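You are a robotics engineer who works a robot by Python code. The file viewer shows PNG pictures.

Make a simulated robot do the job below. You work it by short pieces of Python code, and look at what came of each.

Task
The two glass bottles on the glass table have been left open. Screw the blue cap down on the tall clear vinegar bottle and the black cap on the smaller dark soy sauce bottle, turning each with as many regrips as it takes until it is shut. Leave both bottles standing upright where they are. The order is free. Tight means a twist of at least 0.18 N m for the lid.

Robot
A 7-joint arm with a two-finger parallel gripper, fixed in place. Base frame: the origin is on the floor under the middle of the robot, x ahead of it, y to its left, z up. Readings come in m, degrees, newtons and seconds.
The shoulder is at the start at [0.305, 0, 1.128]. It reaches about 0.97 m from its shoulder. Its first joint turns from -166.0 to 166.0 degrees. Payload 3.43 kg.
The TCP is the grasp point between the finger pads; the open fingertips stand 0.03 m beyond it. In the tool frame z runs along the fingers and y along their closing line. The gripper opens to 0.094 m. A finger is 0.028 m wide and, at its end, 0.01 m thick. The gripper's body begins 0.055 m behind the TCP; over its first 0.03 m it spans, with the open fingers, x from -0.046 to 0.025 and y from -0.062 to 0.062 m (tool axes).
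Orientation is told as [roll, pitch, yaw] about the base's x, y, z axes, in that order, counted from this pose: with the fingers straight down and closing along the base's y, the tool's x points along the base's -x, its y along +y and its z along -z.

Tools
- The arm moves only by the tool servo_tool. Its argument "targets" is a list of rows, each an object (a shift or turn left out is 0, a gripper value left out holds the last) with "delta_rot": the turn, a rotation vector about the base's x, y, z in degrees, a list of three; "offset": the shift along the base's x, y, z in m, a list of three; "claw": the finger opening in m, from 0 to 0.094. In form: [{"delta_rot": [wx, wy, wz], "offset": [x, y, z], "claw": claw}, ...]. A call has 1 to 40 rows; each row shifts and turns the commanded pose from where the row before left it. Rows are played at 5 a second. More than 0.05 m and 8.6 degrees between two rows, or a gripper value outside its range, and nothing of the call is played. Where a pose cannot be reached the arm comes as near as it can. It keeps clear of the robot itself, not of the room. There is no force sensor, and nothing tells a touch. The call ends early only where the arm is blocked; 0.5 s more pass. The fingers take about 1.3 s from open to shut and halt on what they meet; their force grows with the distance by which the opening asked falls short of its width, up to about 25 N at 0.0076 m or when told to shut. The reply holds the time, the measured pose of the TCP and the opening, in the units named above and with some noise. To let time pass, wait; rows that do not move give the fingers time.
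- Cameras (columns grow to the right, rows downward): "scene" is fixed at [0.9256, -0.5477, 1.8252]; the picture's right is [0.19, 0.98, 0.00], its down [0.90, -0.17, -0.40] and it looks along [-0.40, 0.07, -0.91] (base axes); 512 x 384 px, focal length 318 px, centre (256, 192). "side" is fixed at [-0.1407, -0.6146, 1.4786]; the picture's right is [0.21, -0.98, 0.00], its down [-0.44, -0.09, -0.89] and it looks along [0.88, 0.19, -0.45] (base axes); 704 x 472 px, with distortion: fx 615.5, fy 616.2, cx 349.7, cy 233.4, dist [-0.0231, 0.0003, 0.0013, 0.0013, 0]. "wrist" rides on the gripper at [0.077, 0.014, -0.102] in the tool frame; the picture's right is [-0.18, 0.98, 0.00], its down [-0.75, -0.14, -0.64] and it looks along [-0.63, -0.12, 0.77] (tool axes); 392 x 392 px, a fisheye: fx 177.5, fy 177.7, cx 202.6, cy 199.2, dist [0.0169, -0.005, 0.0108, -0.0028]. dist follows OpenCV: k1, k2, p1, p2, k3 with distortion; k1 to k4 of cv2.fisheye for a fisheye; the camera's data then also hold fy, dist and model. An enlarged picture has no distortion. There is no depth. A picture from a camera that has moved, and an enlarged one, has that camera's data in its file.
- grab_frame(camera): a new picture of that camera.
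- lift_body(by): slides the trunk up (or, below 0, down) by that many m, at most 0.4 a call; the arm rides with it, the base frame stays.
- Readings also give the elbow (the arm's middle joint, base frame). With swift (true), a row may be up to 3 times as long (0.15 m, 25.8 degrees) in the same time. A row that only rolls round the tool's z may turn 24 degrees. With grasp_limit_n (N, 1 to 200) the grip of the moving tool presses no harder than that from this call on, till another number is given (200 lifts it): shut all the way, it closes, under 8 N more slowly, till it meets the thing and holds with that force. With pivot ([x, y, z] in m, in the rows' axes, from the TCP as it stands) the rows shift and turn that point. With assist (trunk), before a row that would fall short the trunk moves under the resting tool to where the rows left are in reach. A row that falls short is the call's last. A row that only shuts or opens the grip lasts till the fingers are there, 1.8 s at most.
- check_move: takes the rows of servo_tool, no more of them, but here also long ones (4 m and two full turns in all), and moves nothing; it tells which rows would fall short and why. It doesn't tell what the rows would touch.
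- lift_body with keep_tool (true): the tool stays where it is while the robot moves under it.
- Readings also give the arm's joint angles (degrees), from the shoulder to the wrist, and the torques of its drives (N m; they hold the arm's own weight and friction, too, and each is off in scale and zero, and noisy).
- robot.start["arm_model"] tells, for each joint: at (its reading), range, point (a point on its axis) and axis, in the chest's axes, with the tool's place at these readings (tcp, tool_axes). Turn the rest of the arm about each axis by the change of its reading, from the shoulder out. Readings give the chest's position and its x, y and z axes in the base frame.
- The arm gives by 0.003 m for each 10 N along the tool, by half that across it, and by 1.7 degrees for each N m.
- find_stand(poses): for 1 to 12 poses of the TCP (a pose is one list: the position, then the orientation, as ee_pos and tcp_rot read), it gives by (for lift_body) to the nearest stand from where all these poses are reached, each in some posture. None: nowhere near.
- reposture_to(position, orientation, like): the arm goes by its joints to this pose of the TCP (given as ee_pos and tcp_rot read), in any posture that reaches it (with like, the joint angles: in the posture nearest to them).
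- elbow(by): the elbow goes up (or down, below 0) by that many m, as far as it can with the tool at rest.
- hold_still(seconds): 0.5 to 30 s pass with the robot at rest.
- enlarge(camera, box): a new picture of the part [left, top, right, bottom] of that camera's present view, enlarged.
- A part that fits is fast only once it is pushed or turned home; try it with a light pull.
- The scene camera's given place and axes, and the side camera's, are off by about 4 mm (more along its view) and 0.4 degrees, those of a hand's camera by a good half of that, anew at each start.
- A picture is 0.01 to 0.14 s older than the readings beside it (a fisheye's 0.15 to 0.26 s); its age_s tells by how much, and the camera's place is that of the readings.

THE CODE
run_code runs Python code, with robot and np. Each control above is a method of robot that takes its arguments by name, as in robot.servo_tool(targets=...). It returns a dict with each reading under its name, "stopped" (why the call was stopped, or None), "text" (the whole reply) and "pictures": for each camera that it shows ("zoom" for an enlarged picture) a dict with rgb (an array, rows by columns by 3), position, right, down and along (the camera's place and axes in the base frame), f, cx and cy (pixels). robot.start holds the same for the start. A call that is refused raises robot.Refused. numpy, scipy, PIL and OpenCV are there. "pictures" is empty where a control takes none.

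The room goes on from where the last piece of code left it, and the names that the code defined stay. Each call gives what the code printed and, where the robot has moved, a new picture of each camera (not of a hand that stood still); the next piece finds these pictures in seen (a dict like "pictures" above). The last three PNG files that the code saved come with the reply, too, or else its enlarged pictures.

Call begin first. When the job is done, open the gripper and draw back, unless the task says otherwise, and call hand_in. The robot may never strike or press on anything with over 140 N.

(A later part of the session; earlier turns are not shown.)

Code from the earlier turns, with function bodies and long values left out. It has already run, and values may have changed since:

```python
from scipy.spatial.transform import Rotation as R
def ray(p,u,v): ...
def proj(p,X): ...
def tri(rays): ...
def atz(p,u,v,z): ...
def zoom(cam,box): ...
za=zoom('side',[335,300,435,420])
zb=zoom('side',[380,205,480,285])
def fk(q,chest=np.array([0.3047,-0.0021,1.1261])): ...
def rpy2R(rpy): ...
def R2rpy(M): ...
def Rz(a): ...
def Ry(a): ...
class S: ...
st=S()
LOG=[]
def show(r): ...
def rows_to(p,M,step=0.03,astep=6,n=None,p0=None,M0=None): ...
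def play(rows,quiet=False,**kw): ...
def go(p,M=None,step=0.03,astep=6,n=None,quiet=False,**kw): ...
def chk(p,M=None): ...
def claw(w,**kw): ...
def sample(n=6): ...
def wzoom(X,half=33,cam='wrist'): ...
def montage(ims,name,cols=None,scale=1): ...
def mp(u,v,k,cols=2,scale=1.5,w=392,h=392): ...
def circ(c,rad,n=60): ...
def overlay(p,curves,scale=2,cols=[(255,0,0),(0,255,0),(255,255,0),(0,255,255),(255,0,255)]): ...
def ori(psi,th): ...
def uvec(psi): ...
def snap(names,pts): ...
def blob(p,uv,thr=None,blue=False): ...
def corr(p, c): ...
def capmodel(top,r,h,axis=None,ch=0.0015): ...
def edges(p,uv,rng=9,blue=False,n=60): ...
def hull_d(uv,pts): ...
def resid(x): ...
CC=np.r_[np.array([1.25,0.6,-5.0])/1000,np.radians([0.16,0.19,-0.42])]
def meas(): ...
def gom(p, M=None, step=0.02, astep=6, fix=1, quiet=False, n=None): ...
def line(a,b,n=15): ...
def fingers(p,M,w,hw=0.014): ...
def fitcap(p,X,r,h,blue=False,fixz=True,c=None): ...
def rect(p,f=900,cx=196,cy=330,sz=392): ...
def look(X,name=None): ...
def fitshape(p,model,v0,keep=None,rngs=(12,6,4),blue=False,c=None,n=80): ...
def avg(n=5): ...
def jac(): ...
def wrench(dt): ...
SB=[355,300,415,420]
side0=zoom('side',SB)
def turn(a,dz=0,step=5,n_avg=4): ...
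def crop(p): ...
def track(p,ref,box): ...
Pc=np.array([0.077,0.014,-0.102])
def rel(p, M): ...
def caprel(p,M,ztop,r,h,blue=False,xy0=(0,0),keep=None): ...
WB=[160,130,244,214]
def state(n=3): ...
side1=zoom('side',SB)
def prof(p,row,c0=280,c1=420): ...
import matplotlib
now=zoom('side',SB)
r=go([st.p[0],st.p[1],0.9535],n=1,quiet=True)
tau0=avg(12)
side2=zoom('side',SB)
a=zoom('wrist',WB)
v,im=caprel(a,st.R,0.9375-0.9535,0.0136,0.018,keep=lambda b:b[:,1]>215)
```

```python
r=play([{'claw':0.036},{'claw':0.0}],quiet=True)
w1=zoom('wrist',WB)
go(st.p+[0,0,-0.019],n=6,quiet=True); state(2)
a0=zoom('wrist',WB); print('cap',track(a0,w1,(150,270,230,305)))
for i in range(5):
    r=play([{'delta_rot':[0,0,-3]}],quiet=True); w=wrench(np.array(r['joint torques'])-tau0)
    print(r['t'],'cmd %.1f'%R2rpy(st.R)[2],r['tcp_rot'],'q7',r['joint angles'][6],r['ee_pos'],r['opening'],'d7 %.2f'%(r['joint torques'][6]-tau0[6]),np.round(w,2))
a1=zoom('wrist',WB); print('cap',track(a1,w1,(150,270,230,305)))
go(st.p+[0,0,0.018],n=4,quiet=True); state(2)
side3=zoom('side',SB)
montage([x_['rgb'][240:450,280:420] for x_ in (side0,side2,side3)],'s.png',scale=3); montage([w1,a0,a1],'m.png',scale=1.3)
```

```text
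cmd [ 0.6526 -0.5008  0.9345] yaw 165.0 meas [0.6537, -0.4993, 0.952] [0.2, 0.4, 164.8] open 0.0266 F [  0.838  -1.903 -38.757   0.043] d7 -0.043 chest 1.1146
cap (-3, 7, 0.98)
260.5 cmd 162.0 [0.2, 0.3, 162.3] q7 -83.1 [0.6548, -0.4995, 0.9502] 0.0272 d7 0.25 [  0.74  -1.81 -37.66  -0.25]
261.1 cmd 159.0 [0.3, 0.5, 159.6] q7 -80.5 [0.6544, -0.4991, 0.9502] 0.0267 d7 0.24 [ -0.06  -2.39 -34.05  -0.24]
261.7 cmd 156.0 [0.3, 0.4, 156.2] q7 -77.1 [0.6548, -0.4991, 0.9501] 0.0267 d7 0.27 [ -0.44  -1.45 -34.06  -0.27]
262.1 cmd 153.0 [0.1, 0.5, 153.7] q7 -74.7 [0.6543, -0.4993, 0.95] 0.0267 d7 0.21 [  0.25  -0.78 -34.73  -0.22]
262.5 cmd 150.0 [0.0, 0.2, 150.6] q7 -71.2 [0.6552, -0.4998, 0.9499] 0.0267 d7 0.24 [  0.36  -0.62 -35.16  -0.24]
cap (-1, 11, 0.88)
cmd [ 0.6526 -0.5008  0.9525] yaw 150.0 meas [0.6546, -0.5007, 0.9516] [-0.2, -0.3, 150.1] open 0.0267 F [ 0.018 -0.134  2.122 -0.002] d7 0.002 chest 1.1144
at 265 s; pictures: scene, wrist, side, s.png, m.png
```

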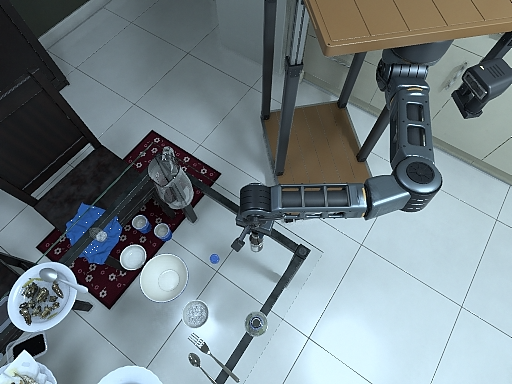

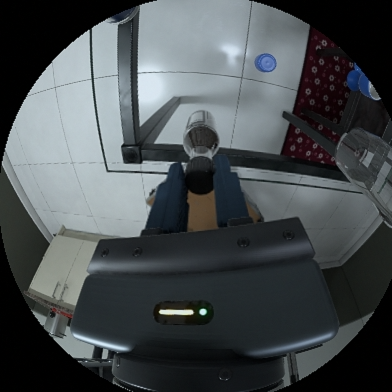

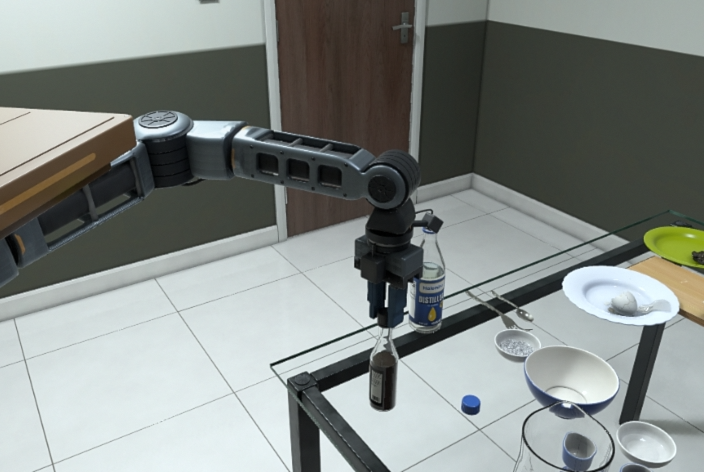

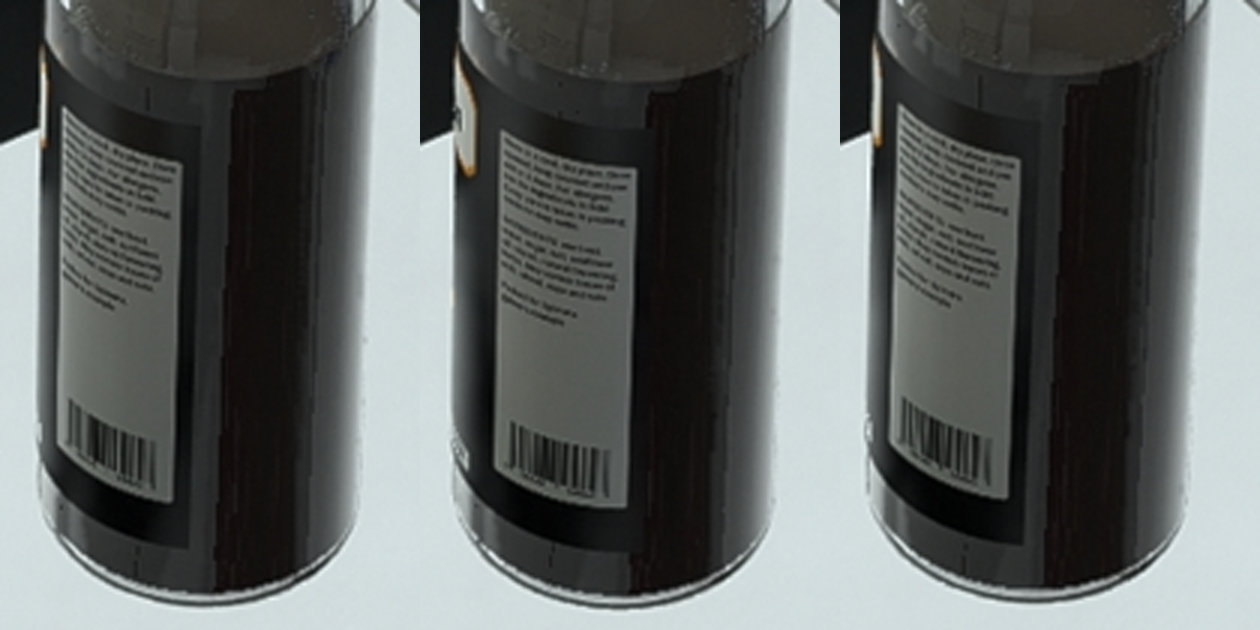

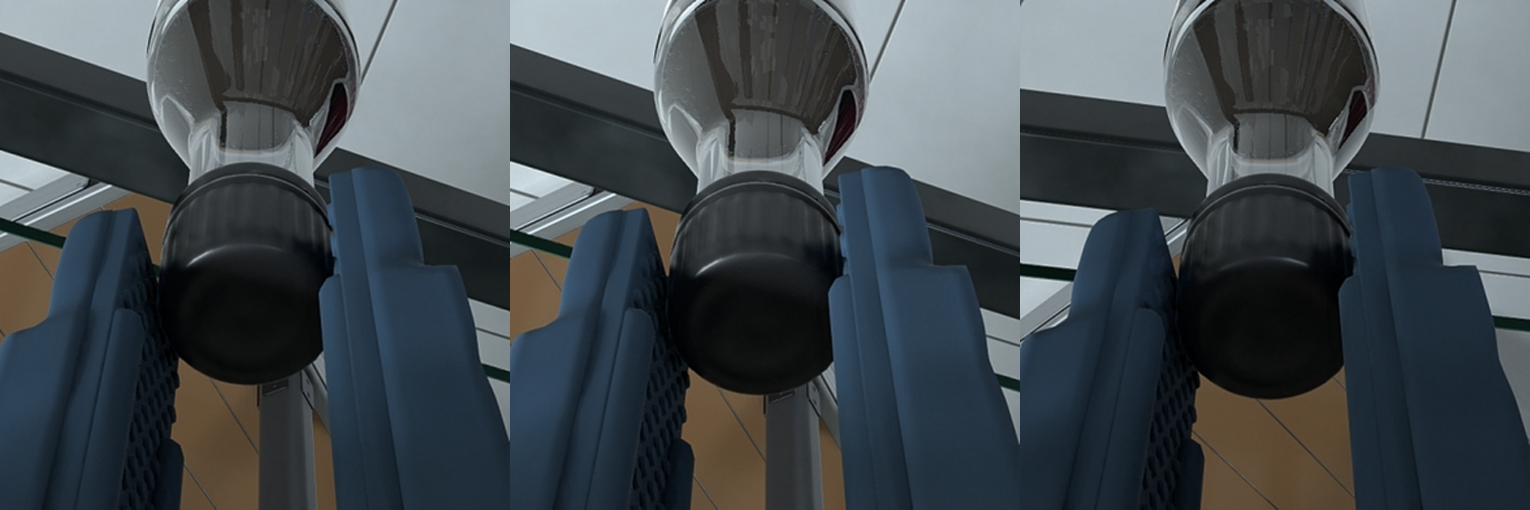

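```python
go(st.p+[0,0,-0.001],n=1,quiet=True)
r=play([{'claw':0.031},{'claw':0.036},{'claw':0.06}],quiet=True)
r=go(st.p+[0,0,0.03],step=0.015,quiet=True)
r=go([st.p[0],st.p[1],1.06])
zc=zoom('side',[366,300,406,335]); sideF=zoom('side',SB)
montage([crop(side0),crop(sideF),zc['rgb'][:,150:550]],'s.png')
```

```text
t 268.9 pos [0.6543, -0.5002, 1.0598] rot [0.0, 0.2, 150.0] open 0.0596 stop None | err mm [ 1.7  0.6 -0.2] rot err [-0.1  -0.17  0.  ]
   q [15.7, 105.8, 87.3, 81.8, 74.9, 94.7, -68.6] tau [2.71, 24.71, -11.62, -3.78, -0.06, -0.09, 0.21] chest z 1.1144
at 269 s; pictures: scene, wrist, side, s.png
```

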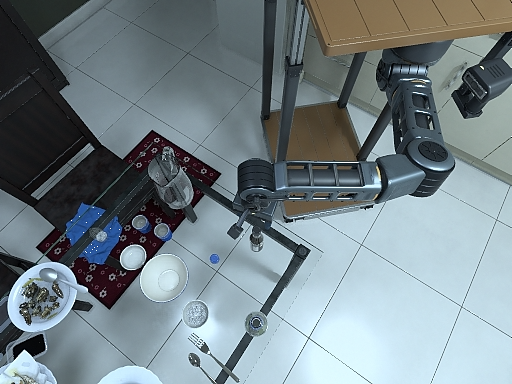

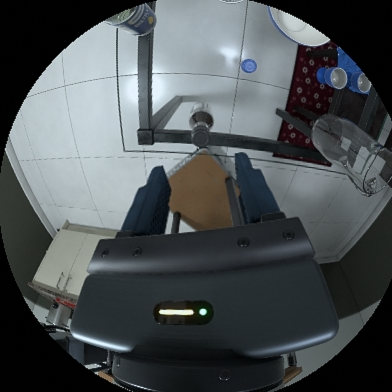

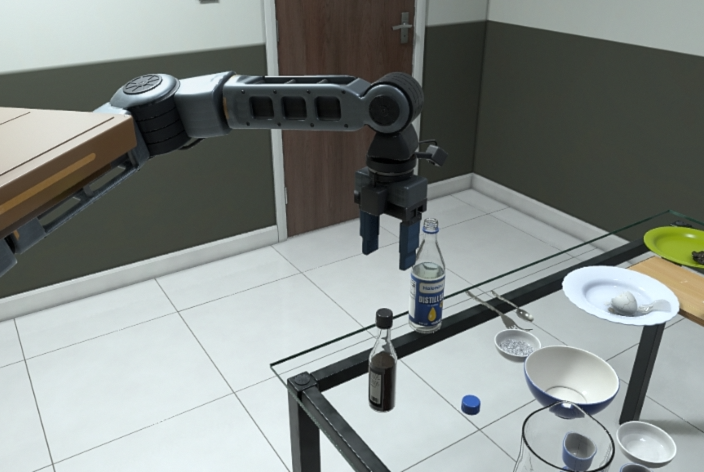

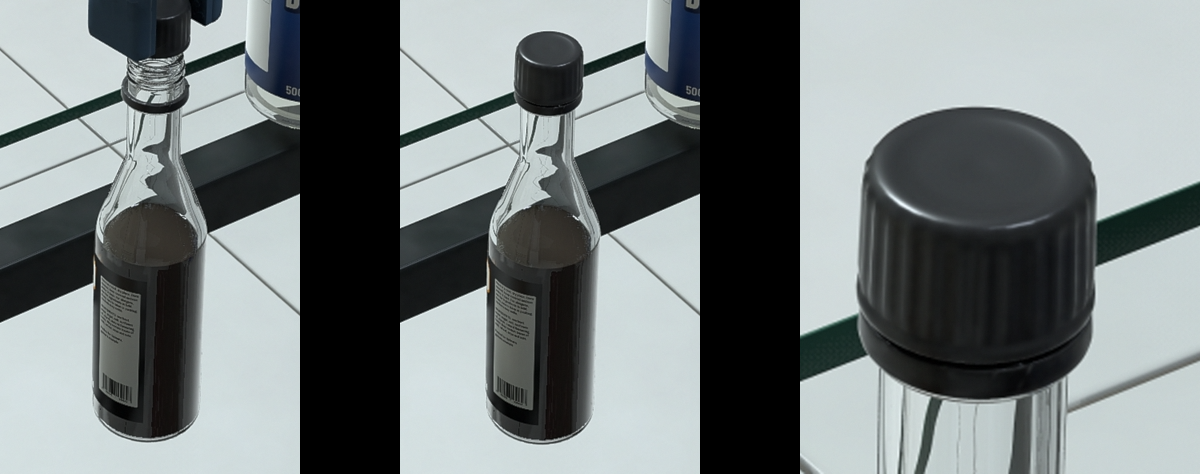

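```python
VIN=np.array([0.897,-0.543,0.987])
def longrow(p0,M0,p1,M1): return {'offset':(np.array(p1)-p0).tolist(),'delta_rot':R.from_matrix(M1@M0.T).as_rotvec(degrees=True).tolist()}
def vpose(psi,z,th=35,uo=0.008,c=None):
    c=VIN if c is None else c
    return np.array([c[0],c[1],z])+uo*uvec(psi),ori(psi,th)
for sgn in (1,-1):
    poses=[(st.p,st.R),vpose(138,1.07),vpose(138,1.005)]+[vpose(138+sgn*a,1.005) for a in range(10,71,5)]
    rows=[longrow(*poses[i],*poses[i+1]) for i in range(len(poses)-1)]
    print(sgn,robot.check_move(targets=rows)['text'])
```

```text
1 every row is in reach
-1 every row is in reach
at 269 s; pictures: scene, wrist, side
```

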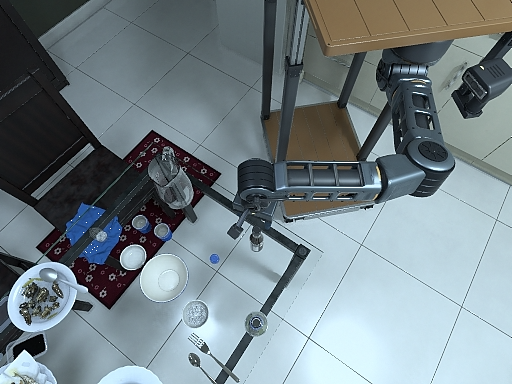

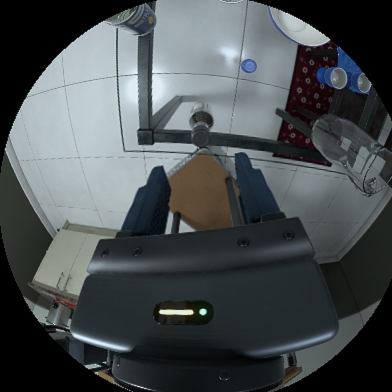

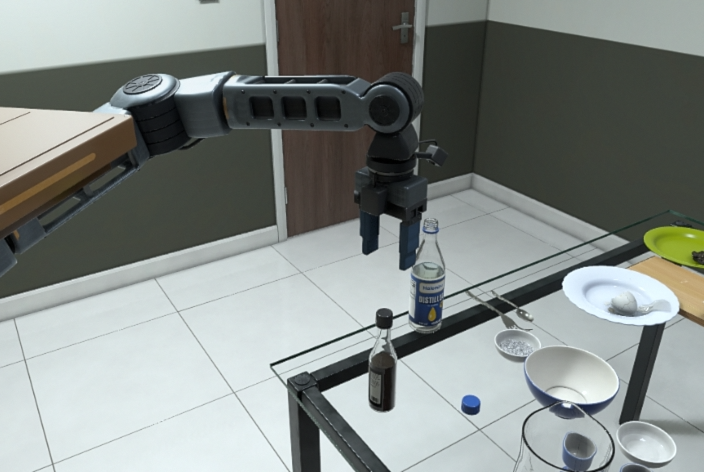

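```python
r=go([st.p[0],st.p[1],1.08],quiet=True)
r=go(*vpose(138,1.08))
r=go(*vpose(138,1.04),step=0.02)
def arc_rows(psi0,psi1,z0,z1,c=None,uo=0.008,step=4,th=35):
    n=max(1,int(np.ceil(abs(psi1-psi0)/step))); rows=[]
    P=[vpose(psi0+(psi1-psi0)*i/n,z0+(z1-z0)*i/n,th,uo,c)[0] for i in range(n+1)]
    return [{'offset':(P[i+1]-P[i]).tolist(),'delta_rot':[0,0,(psi1-psi0)/n]} for i in range(n)]
VV=[]
def vview():
    t=avg(6); a=wzoom(VIN); VV.append((a,dict(st.last),st.p.copy(),st.R.copy(),t))
vview()
r=play(arc_rows(138,183,1.04,1.04)); vview()
r=play(arc_rows(183,93,1.04,1.04)); vview()
montage([overlay(corr(v[0],CC),[circ(VIN,0.012)],1.5) for v in VV],'m.png')
```

```text
t 271.9 pos [0.8934, -0.5342, 1.0817] rot [-0.3, 35.0, 137.9] open 0.0596 stop None | err mm [2.3 3.4 1.7] rot err [ 0.18 -0.16  0.07]
   q [12.1, 102.6, 90.4, 63.6, 99.4, 66.7, -37.6] tau [2.51, 29.1, -11.02, -3.41, 0.28, -0.7, 0.19] chest z 1.1221
t 272.8 pos [0.8929, -0.5374, 1.0402] rot [-0.3, 35.0, 137.9] open 0.0596 stop None | err mm [1.8 0.2 0.2] rot err [ 0.18 -0.16  0.07]
   q [11.9, 99.9, 92.3, 65.1, 101.9, 64.1, -39.7] tau [1.57, 29.38, -11.01, -2.87, 0.38, -0.64, 0.11] chest z 1.1221
t 278.6 pos [0.8892, -0.5418, 1.0388] rot [0.0, 35.1, -177.0] open 0.0596 stop None | err mm [ 0.2  1.6 -1.2] rot err [ 0.01 -0.1   0.  ]
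   q [26.6, 101.8, 100.2, 49.6, 109.0, 83.3, -80.2] tau [1.85, 30.99, -8.68, -3.65, 0.63, -0.24, 0.11] chest z 1.1221
t 286.7 pos [0.8983, -0.5334, 1.0405] rot [0.2, 34.9, 93.0] open 0.0596 stop None | err mm [1.7 1.6 0.5] rot err [ 0.09  0.17 -0.11]
   q [12.3, 92.9, 79.2, 49.7, 79.6, 68.6, 26.7] tau [2.16, 29.87, -10.48, -0.39, -0.49, -0.59, 0.24] chest z 1.1221
at 290 s; pictures: scene, wrist, side, m.png
```

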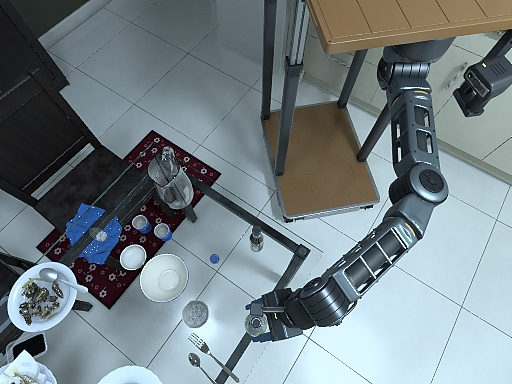

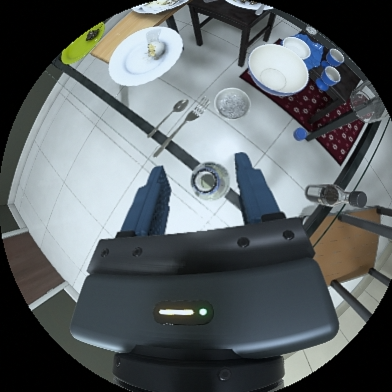

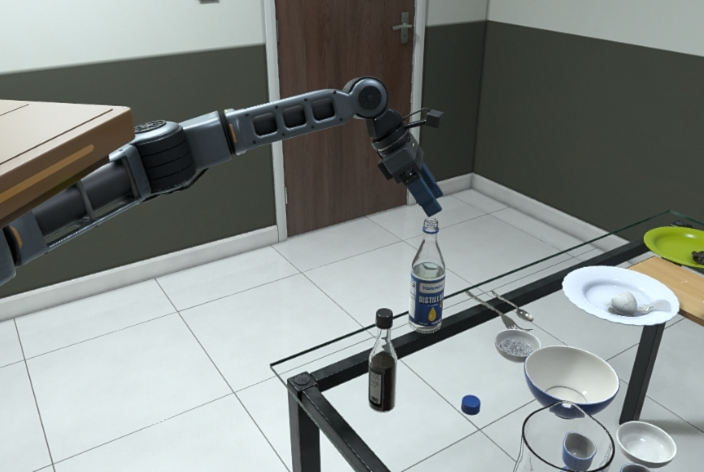

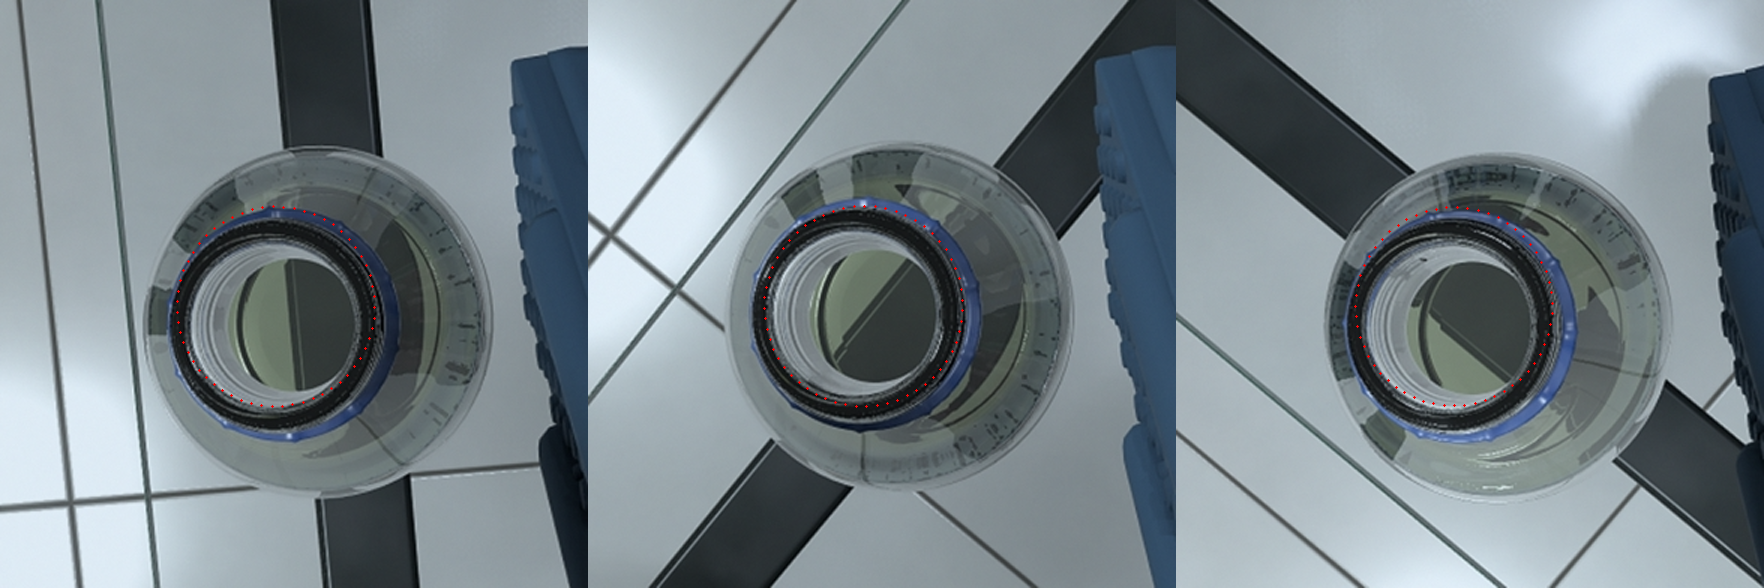

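```python
pts=[mp(275,322,0,3),mp(857,312.5,1,3),mp(1451.5,327.5,2,3)]
E=[]
for v,uv in zip(VV,pts):
    a=atz(corr(v[0],CC),*uv,0.987)
    # same, with the camera placed from the commanded pose
    q=rel(v[0],v[3]); q['position']=q['position']+v[2]; b=atz(corr(q,CC),*uv,0.987)
    E.append(a); print(a,b,v[0]['position']-v[3]@Pc-v[2],np.array(v[1]['ee_pos'])-v[2])
VINxy=np.mean(E,0);print(VINxy)
# side camera offset from the soy rim (za) and the black cap
def sidefix(p,uv,X):
    return np.array(uv)-proj(p,X)[0]
d1=sidefix(za,(356,54),np.array([0.653,-0.4987,0.935]))/za['f']; print('side offset rad',d1)
d0=sidefix(za,(227,296),np.array([0.693,-0.4377,0.768]))/za['f']; print(d0)
for z in (0.984,0.986,0.988,0.99):
    print(z,sidefix(zb,(358,97),np.r_[VINxy[:2],z])/zb['f'])
```

```text
[ 0.8958 -0.5416  0.987 ] [ 0.8942 -0.5438  0.987 ] [ 0.0008  0.0015 -0.0011] [ 0.0021  0.0002 -0.0002]
[ 0.8963 -0.5422  0.987 ] [ 0.8967 -0.5452  0.987 ] [-0.0007  0.0028 -0.0019] [ 0.0002  0.0014 -0.001 ]
[ 0.8974 -0.5405  0.987 ] [ 0.8971 -0.5433  0.987 ] [ 0.0008  0.0024 -0.0003] [0.0018 0.0016 0.0006]
[ 0.8965 -0.5415  0.987 ]
side offset rad [ 0.0047 -0.004 ]
[ 0.0052 -0.0062]
0.984 [ 0.0056 -0.0044]
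0.986 [ 0.0055 -0.0028]
0.988 [ 0.0054 -0.0013]
0.99 [0.0053 0.0003]
at 290 s; pictures: none, as the robot has not moved
```

```python
VIN=np.array([0.8965,-0.5415,0.9845]); SOY2=np.array([0.652,-0.496,0.9375]); BLU=np.array([0.6725,-0.646,0.768])
r=play(arc_rows(93,150,1.04,1.09,step=5),quiet=True)
p,M=vpose(165,1.09,c=BLU); print(chk(p,M))
r=go(p,M)
def segd(a,b,c,d):
    A=np.linspace(a,b,40)[:,None];B=np.linspace(c,d,40)[None]; return np.linalg.norm(A-B,axis=2).min()
def clear():
    p,M,pts,axs=fk(st.last['joint angles'],np.array(st.last['chest position']))
    for n,top in [('soy',SOY2),('vin',VIN),('jug',np.array([0.42,-0.745,0.96]))]:
        bot=np.r_[top[:2],0.75]
        print('   ',n,'forearm %.3f hand %.3f'%(segd(pts[3],pts[5],top,bot),segd(pts[5],p,top,bot)),end='')
    print('  elbow',pts[3],'wrist',pts[5])
clear()
for z in (0.98,0.90):
    r=go(*vpose(165,z,c=BLU)); clear()
robot.hold_still(seconds=0.6)
pb1=wzoom(BLU); X,rr,im=fitcap(pb1,BLU,0.015,0.018,blue=True);print(X,rr);montage([im],'m.png')
```

```text
every row is in reach
t 294.8 pos [0.6663, -0.6415, 1.0886] rot [0.0, 35.0, 165.3] open 0.0596 stop None | err mm [ 1.5  2.4 -1.4] rot err [ 0.  -0.   0.3]
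   q [35.5, 109.2, 98.7, 68.9, 104.2, 88.1, -88.9] tau [1.78, 27.13, -10.47, -4.59, 0.57, -0.04, 0.26] chest z 1.1222
    soy forearm 0.331 hand 0.211    vin forearm 0.432 hand 0.273    jug forearm 0.354 hand 0.298  elbow [ 0.5943 -0.2521  1.2509] wrist [ 0.5509 -0.6087  1.2598]
t 295.9 pos [0.6665, -0.6419, 0.9801] rot [0.0, 35.0, 165.2] open 0.0596 stop None | err mm [1.7 2.  0.1] rot err [-0.  -0.   0.2]
   q [35.0, 101.8, 103.4, 72.8, 110.1, 82.7, -95.5] tau [2.55, 28.48, -11.1, -3.93, 0.49, -0.07, 0.26] chest z 1.1222
    soy forearm 0.243 hand 0.152    vin forearm 0.376 hand 0.251    jug forearm 0.270 hand 0.249  elbow [ 0.6083 -0.2572  1.1975] wrist [ 0.5519 -0.6091  1.1522]
t 297.0 pos [0.6672, -0.6414, 0.9017] rot [0.0, 35.0, 165.2] open 0.0596 stop None | err mm [2.4 2.5 1.7] rot err [-0.  -0.   0.2]
   q [35.7, 95.8, 107.1, 72.3, 114.9, 78.7, -99.1] tau [1.56, 28.42, -10.81, -3.2, 0.57, -0.06, 0.18] chest z 1.1222
    soy forearm 0.179 hand 0.137    vin forearm 0.347 hand 0.250    jug forearm 0.221 hand 0.217  elbow [ 0.6103 -0.2637  1.1533] wrist [ 0.5529 -0.609   1.0722]
[ 0.6708 -0.6436  0.768 ] 0.015119126200786162
at 298 s; pictures: scene, wrist, side, m.png
```

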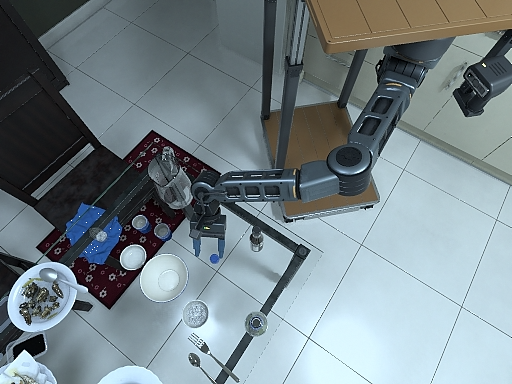

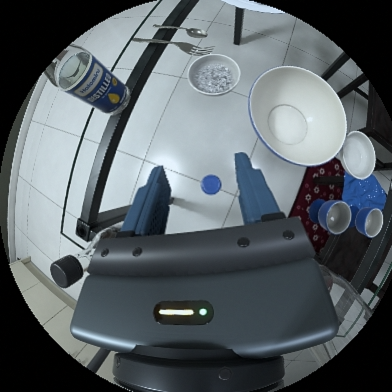

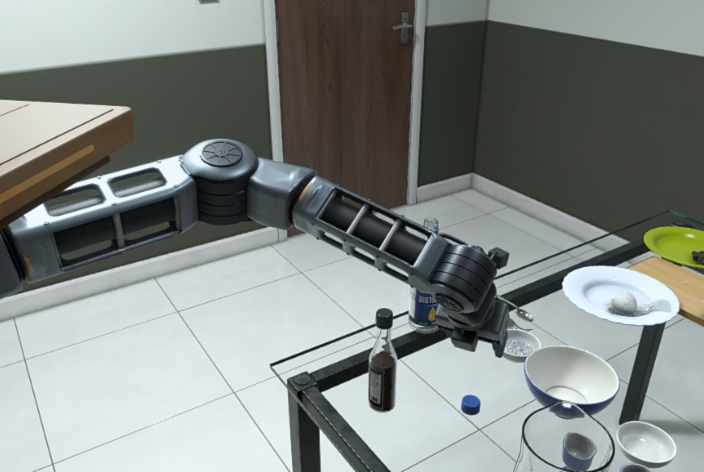

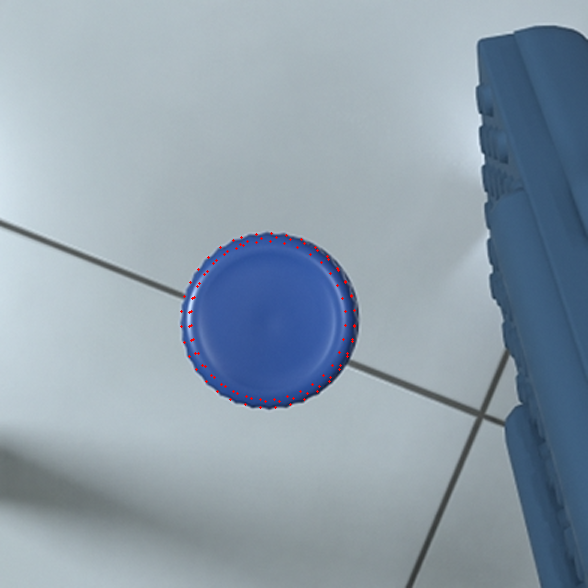

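```python
BLU=np.array([0.6708,-0.6436,0.768])
p,M=vpose(165,0.85,c=BLU); r=gom(p,M,fix=0); clear()
p,M=vpose(165,0.815,c=BLU); r=gom(p,M,fix=0); clear()
tauA=avg(4)
pb2=wzoom(BLU); X,rr,im=fitcap(pb2,BLU,0.0152,0.018,blue=True);print(X,rr)
v,im2=caprel(pb2,st.R,0.768-0.815,0.0153,0.018,blue=True,xy0=(-0.008*uvec(165))[:2]); print('rel to TCP: along u %.1f, across %.1f mm'%(1000*v@uvec(165)[:2],1000*v@uvec(255)[:2]))
montage([im,im2],'m.png')
```

```text
t 298.5 pos [0.6613, -0.6413, 0.8486] rot [0.1, 35.1, 165.1] open 0.0596 stop None | err mm [0.7 2.8 0.3] rot err [-0.1  -0.08  0.04]
   q [36.9, 91.6, 109.4, 70.9, 118.2, 76.3, -101.6] tau [2.27, 28.36, -10.86, -3.07, 0.49, -0.02, 0.21] chest z 1.1218
   to target mm [-1.8  0.2 -1.4]
    soy forearm 0.142 hand 0.138    vin forearm 0.339 hand 0.255    jug forearm 0.194 hand 0.194  elbow [ 0.6059 -0.2711  1.1219] wrist [ 0.5474 -0.6103  1.0186]
t 299.3 pos [0.663, -0.6416, 0.8144] rot [0.1, 35.0, 165.1] open 0.0596 stop None | err mm [ 0.6  2.7 -0.3] rot err [-0.08  0.02  0.04]
   q [37.7, 88.8, 110.7, 68.9, 120.1, 74.3, -102.3] tau [1.26, 29.26, -10.0, -2.87, 0.52, -0.02, 0.16] chest z 1.1219
   to target mm [-0.1 -0.1 -0.6]
    soy forearm 0.122 hand 0.138    vin forearm 0.336 hand 0.255    jug forearm 0.187 hand 0.187  elbow [ 0.6017 -0.2746  1.1015] wrist [ 0.5479 -0.6104  0.9854]
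[ 0.6698 -0.6417  0.768 ] 0.015068659482571769
rel to TCP: along u -7.7, across -1.0 mm
at 301 s; pictures: scene, wrist, side, m.png
```

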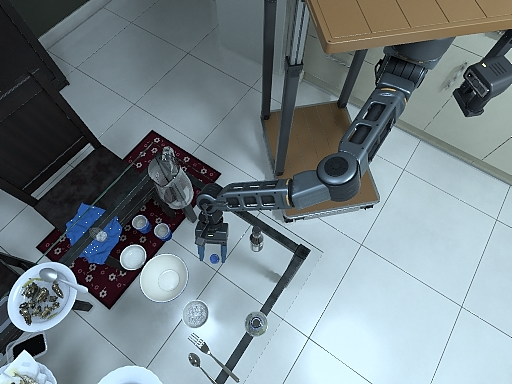

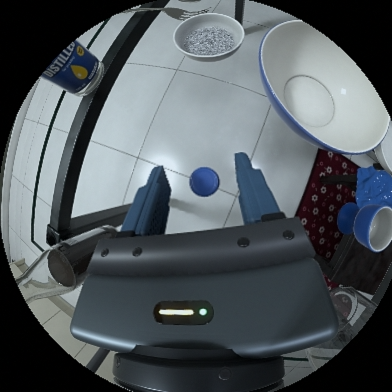

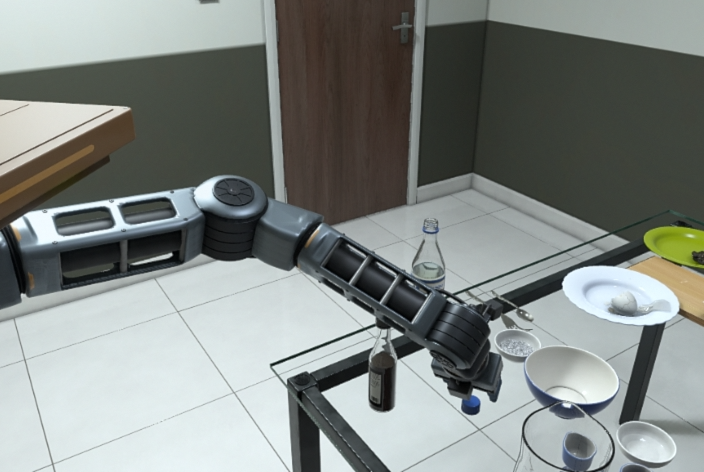

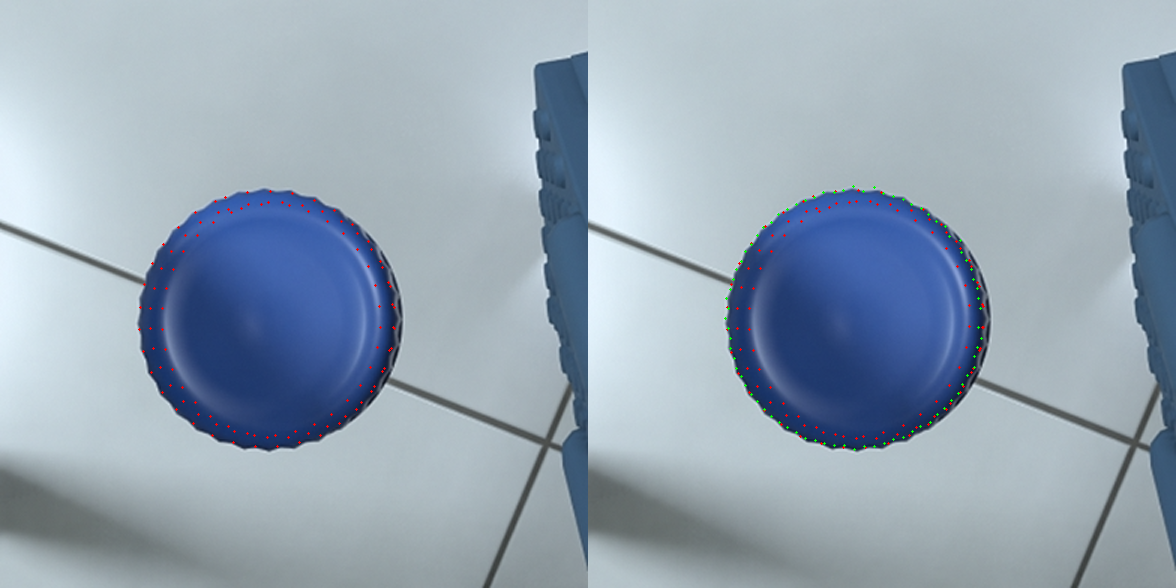

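```python
r=go([st.p[0],st.p[1],0.790],step=0.01); tau0=avg(4)
r=go([st.p[0],st.p[1],0.7848],n=2); clear(); state(4)
WT=[158,135,246,223]
b0=zoom('wrist',WT)
r=play([{'claw':0.04},{'claw':0.0}],grasp_limit_n=200); state(4)
b1=zoom('wrist',WT)
r=go(st.p+[0,0,0.03],n=3); state(2)
b2=zoom('wrist',WT)
montage([b0,b1,b2],'m.png',scale=1.3)
```

```text
t 302.4 pos [0.6638, -0.6428, 0.7898] rot [0.1, 35.0, 165.2] open 0.0596 stop None | err mm [ 1.4  1.5 -0.2] rot err [-0.08  0.02  0.14]
   q [38.5, 86.6, 111.6, 66.8, 121.5, 72.7, -102.6] tau [2.14, 28.73, -9.86, -2.66, 0.54, -0.03, 0.12] chest z 1.1218
t 305.1 pos [0.6637, -0.6418, 0.7836] rot [0.1, 35.0, 165.1] open 0.0596 stop None | err mm [ 1.3  2.5 -1.2] rot err [-0.08  0.02  0.04]
   q [38.6, 86.2, 111.8, 66.3, 121.7, 72.4, -102.6] tau [1.36, 29.12, -10.37, -2.25, 0.64, 0.06, 0.2] chest z 1.1218
    soy forearm 0.105 hand 0.138    vin forearm 0.334 hand 0.253    jug forearm 0.187 hand 0.187  elbow [ 0.5965 -0.2781  1.0824] wrist [ 0.5502 -0.611   0.9554]
cmd [ 0.6624 -0.6443  0.7848] yaw 165.0 meas [0.6638, -0.6418, 0.7837] [0.1, 35.0, 165.2] open 0.0596 F [ 0.053  0.093 -0.044 -0.036] d7 0.030 chest 1.1218
t 308.4 pos [0.6633, -0.642, 0.7835] rot [0.0, 34.8, 165.0] open 0.0306 stop None | err mm [ 0.9  2.3 -1.3] rot err [0.05 0.19 0.  ]
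   q [38.7, 86.2, 111.7, 66.2, 121.6, 72.4, -102.5] tau [1.63, 29.12, -9.55, -2.72, 0.45, 0.09, 0.15] chest z 1.1219
cmd [ 0.6624 -0.6443  0.7848] yaw 165.0 meas [0.6634, -0.6419, 0.7835] [0.0, 34.8, 165.0] open 0.0304 F [ 0.261  0.024 -0.637 -0.039] d7 0.032 chest 1.1218
t 311.3 pos [0.6648, -0.642, 0.8153] rot [0.0, 34.8, 165.0] open 0.0304 stop None | err mm [2.4 2.3 0.5] rot err [0.05 0.19 0.  ]
   q [37.6, 88.7, 110.3, 68.5, 120.1, 74.4, -101.7] tau [2.39, 28.85, -10.5, -2.85, 0.5, 0.01, 0.18] chest z 1.1218
cmd [ 0.6624 -0.6443  0.8148] yaw 165.0 meas [0.6647, -0.6422, 0.815] [0.0, 34.8, 165.0] open 0.0304 F [ 0.011  0.121 -0.076 -0.025] d7 0.020 chest 1.1218
at 312 s; pictures: scene, wrist, side, m.png
```

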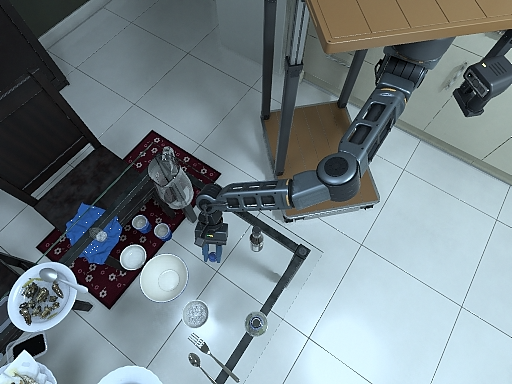

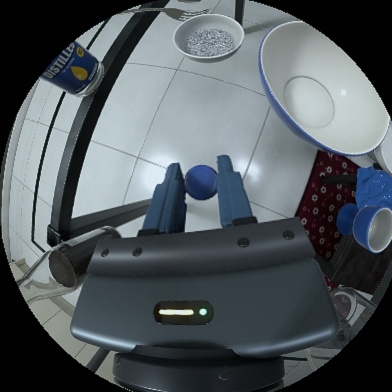

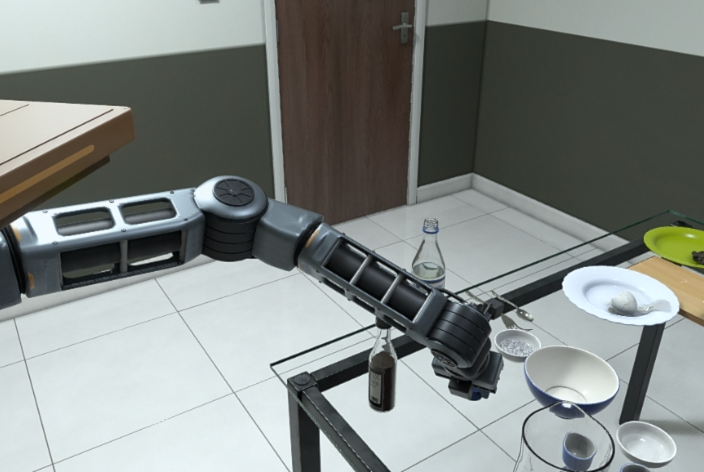

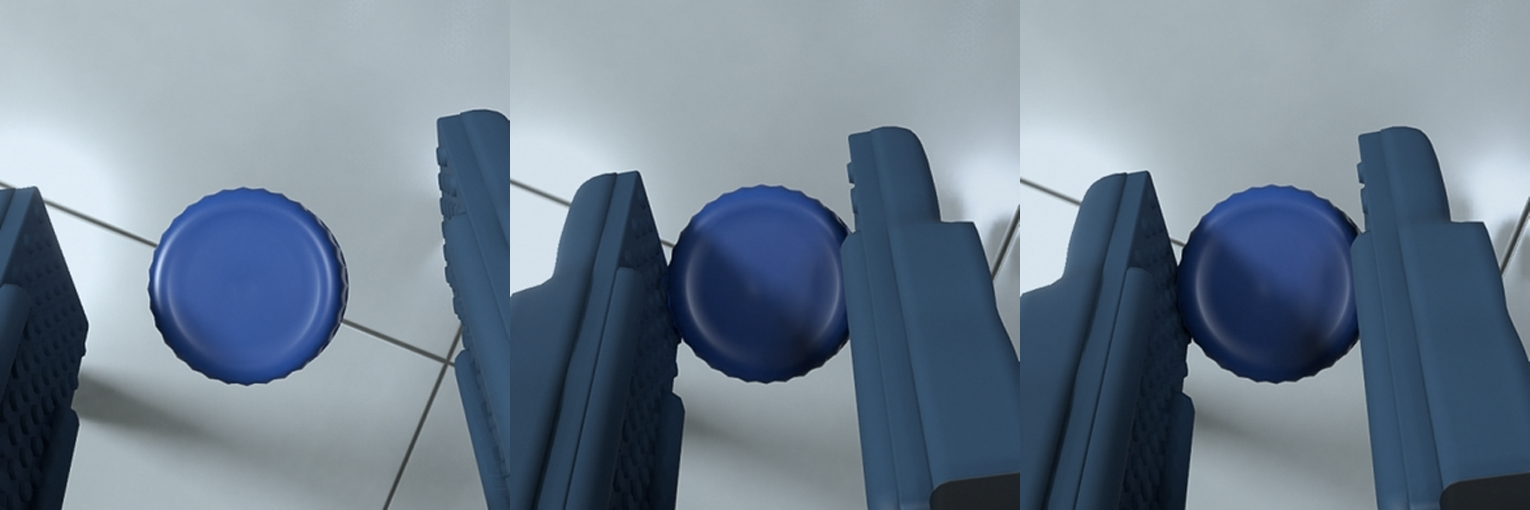

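```python
r=go([st.p[0],st.p[1],1.09],step=0.025)
OFF=np.array([-0.0010,-0.0020,0.0])   # command minus true place, from the hover
UO=0.008
def cpose(psi,z): 
    p,M=vpose(psi,z,35,UO,VIN); return p+OFF,M
r=go(*cpose(138,1.09),step=0.025)
r=go(*cpose(138,1.034),step=0.015)
st.last=robot.hold_still(seconds=0.6)
a=zoom('wrist',WT); b=wzoom(VIN+[0,0,0.01],30,'side')
v,im=caprel(a,st.R,-0.0165,0.0153,0.018,blue=True,xy0=(-0.008*uvec(138))[:2],keep=lambda b:np.abs(b[:,0]-196)<60); print('cap rel to TCP: along u %.1f, across %.1f mm'%(1000*v@uvec(138)[:2],1000*v@uvec(228)[:2]))
montage([im],'m.png');montage([b],'s.png')
```

```text
t 315.2 pos [0.663, -0.6436, 1.09] rot [0.1, 34.8, 165.2] open 0.0304 stop None | err mm [0.6 0.7 0. ] rot err [-0.03  0.21  0.14]
   q [36.0, 108.9, 98.3, 68.5, 104.4, 88.5, -88.7] tau [1.73, 27.97, -9.89, -3.59, 0.62, -0.23, 0.14] chest z 1.1238
t 317.9 pos [0.8907, -0.5384, 1.0901] rot [0.2, 35.1, 138.7] open 0.0304 stop None | err mm [ 1.1 -0.3  0.1] rot err [-0.19  0.03  0.59]
   q [12.5, 103.6, 90.9, 63.3, 98.4, 66.7, -38.2] tau [1.94, 29.18, -10.58, -3.21, 0.29, -0.56, 0.21] chest z 1.1238
t 319.0 pos [0.8905, -0.5375, 1.0336] rot [0.2, 35.1, 138.0] open 0.0304 stop None | err mm [ 0.9  0.6 -0.4] rot err [-0.19  0.04 -0.11]
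   q [11.5, 99.8, 93.4, 66.2, 101.7, 62.9, -40.7] tau [2.3, 29.04, -11.18, -3.5, 0.19, -0.68, 0.28] chest z 1.1238
cap rel to TCP: along u -6.7, across -0.4 mm
at 320 s; pictures: scene, wrist, side, m.png, s.png
```

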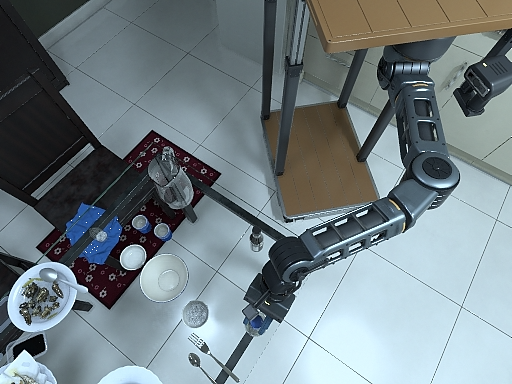

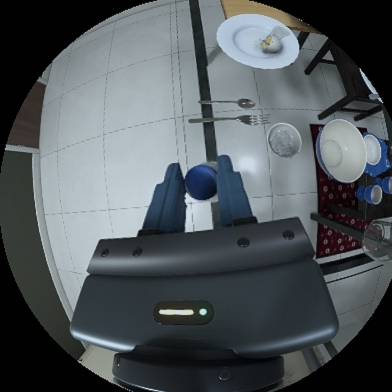

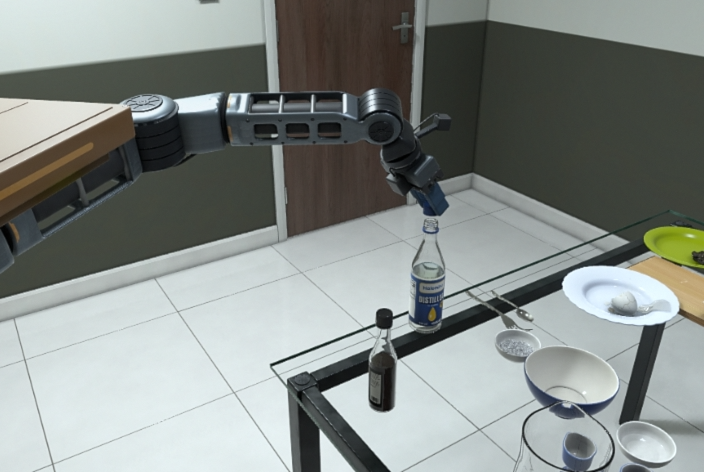

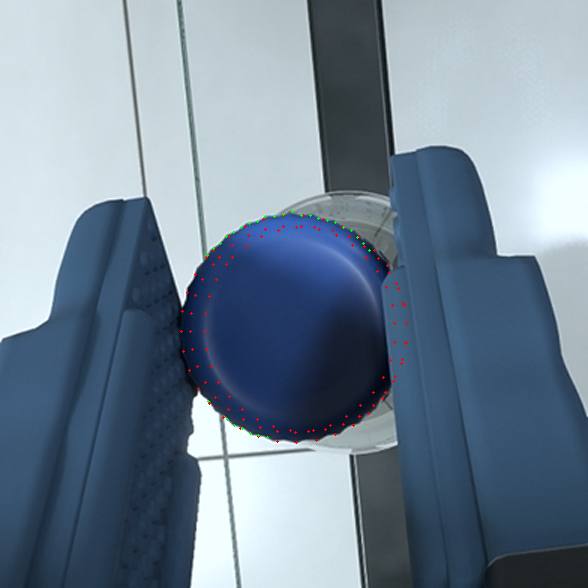

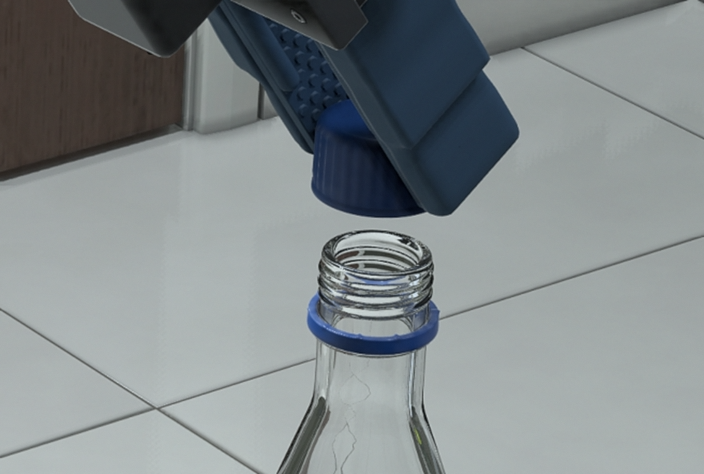

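```python
UO=0.007
def arc(psi1,z1,step=4,quiet=True,extra=np.zeros(3)):
    psi0=st.psi; n=max(1,int(np.ceil(abs(psi1-psi0)/step)))
    e0=st.p-cpose(psi0,st.p[2])[0]; z0=st.p[2]
    P=[cpose(psi0+(psi1-psi0)*i/n,z0+(z1-z0)*i/n)[0]+e0+(extra-e0)*i/n for i in range(n+1)]
    r=play([{'offset':(P[i+1]-P[i]).tolist(),'delta_rot':[0,0,(psi1-psi0)/n]} for i in range(n)],quiet=quiet)
    st.psi=psi1; return r
st.psi=138
GD=[];AV=[]
VB=[400,195,460,245]
def gsample(n=8):
    t=avg(n); GD.append((np.array(st.last['joint angles']),t,n)); return t
for psi in [118,98,78,98,118,138,158,178,198]:
    arc(psi,1.030); t=gsample()
    a=zoom('wrist',WT); b=zoom('side',VB); AV.append((psi,a,b,dict(st.last),st.p.copy(),st.R.copy()))
    print(psi,np.round((np.array(st.last['ee_pos'])-st.p)*1000,1),np.round((a['position']-st.R@Pc-st.p)*1000,1),np.round(R.from_matrix(rpy2R(st.last['tcp_rot'])@st.R.T).as_rotvec(degrees=True),1),st.last['joint angles'],np.round(t,2))
montage([v[1] for v in AV[2:]],'m.png',4);montage([v[2]['rgb'][40:420,170:530] for v in AV[2:]],'s.png',4)
```

```text
118 [1.2 0.9 0.1] [0.7 1.1 0.1] [-0.1 -0.   0.1] [9.3, 96.2, 88.1, 63.3, 92.6, 60.0, -12.7] [  1.93  29.34 -11.36  -2.    -0.03  -0.77   0.17]
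98 [-0.8  1.3  0.4] [-0.3  1.5  0.1] [-0.   0.2  0.4] [10.9, 92.9, 81.9, 54.4, 82.0, 64.8, 17.9] [  1.82  30.31 -10.68  -0.88  -0.36  -0.73   0.16]
78 [ 1.7  0.4 -0.5] [ 0.8  3.2 -1. ] [-0.2  0.   0.3] [18.1, 92.0, 76.3, 35.4, 73.6, 76.2, 49.9] [ 2.03 31.84 -8.06  0.37 -0.66 -0.52  0.18]
98 [-0.   1.2 -1. ] [ 0.8  2.8 -0.9] [-0.3  0.3  0.2] [10.8, 92.8, 81.9, 54.3, 81.5, 64.5, 18.5] [  2.2   30.28 -10.62  -1.01  -0.37  -0.72   0.18]
118 [ 1.5  0.3 -0.3] [ 0.7  0.9 -0.8] [-0.1  0.1 -0. ] [9.4, 96.5, 88.8, 63.1, 91.8, 59.6, -12.5] [  1.88  29.22 -11.39  -2.12   0.01  -0.76   0.17]
138 [ 0.1  0.3 -0.7] [-0.3  2.  -2.1] [-0.2  0.2 -0.2] [11.6, 100.0, 94.4, 66.1, 101.1, 62.0, -40.8] [  1.98  28.96 -11.36  -3.11   0.26  -0.62   0.18]
158 [-0.   1.4  0.8] [-0.7  0.3 -0.7] [ 0.1  0.2 -0.1] [16.9, 102.0, 98.5, 63.0, 106.1, 70.0, -62.8] [  1.81  29.33 -10.66  -3.67   0.45  -0.44   0.18]
178 [ 0.9  1.  -1.1] [ 0.6  0.3 -0.9] [-0.2  0.1 -0.1] [24.5, 102.0, 101.5, 53.2, 107.6, 79.4, -78.0] [ 1.94 30.4  -9.35 -3.98  0.52 -0.25  0.18]
198 [0.9 1.3 0.4] [ 0.3  0.8 -1. ] [0.2 0.2 0.5] [36.3, 99.7, 104.1, 32.0, 107.9, 88.2, -85.8] [ 2.   32.24 -6.2  -3.83  0.55 -0.11  0.19]
at 368 s; pictures: scene, wrist, side, m.png, s.png
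```

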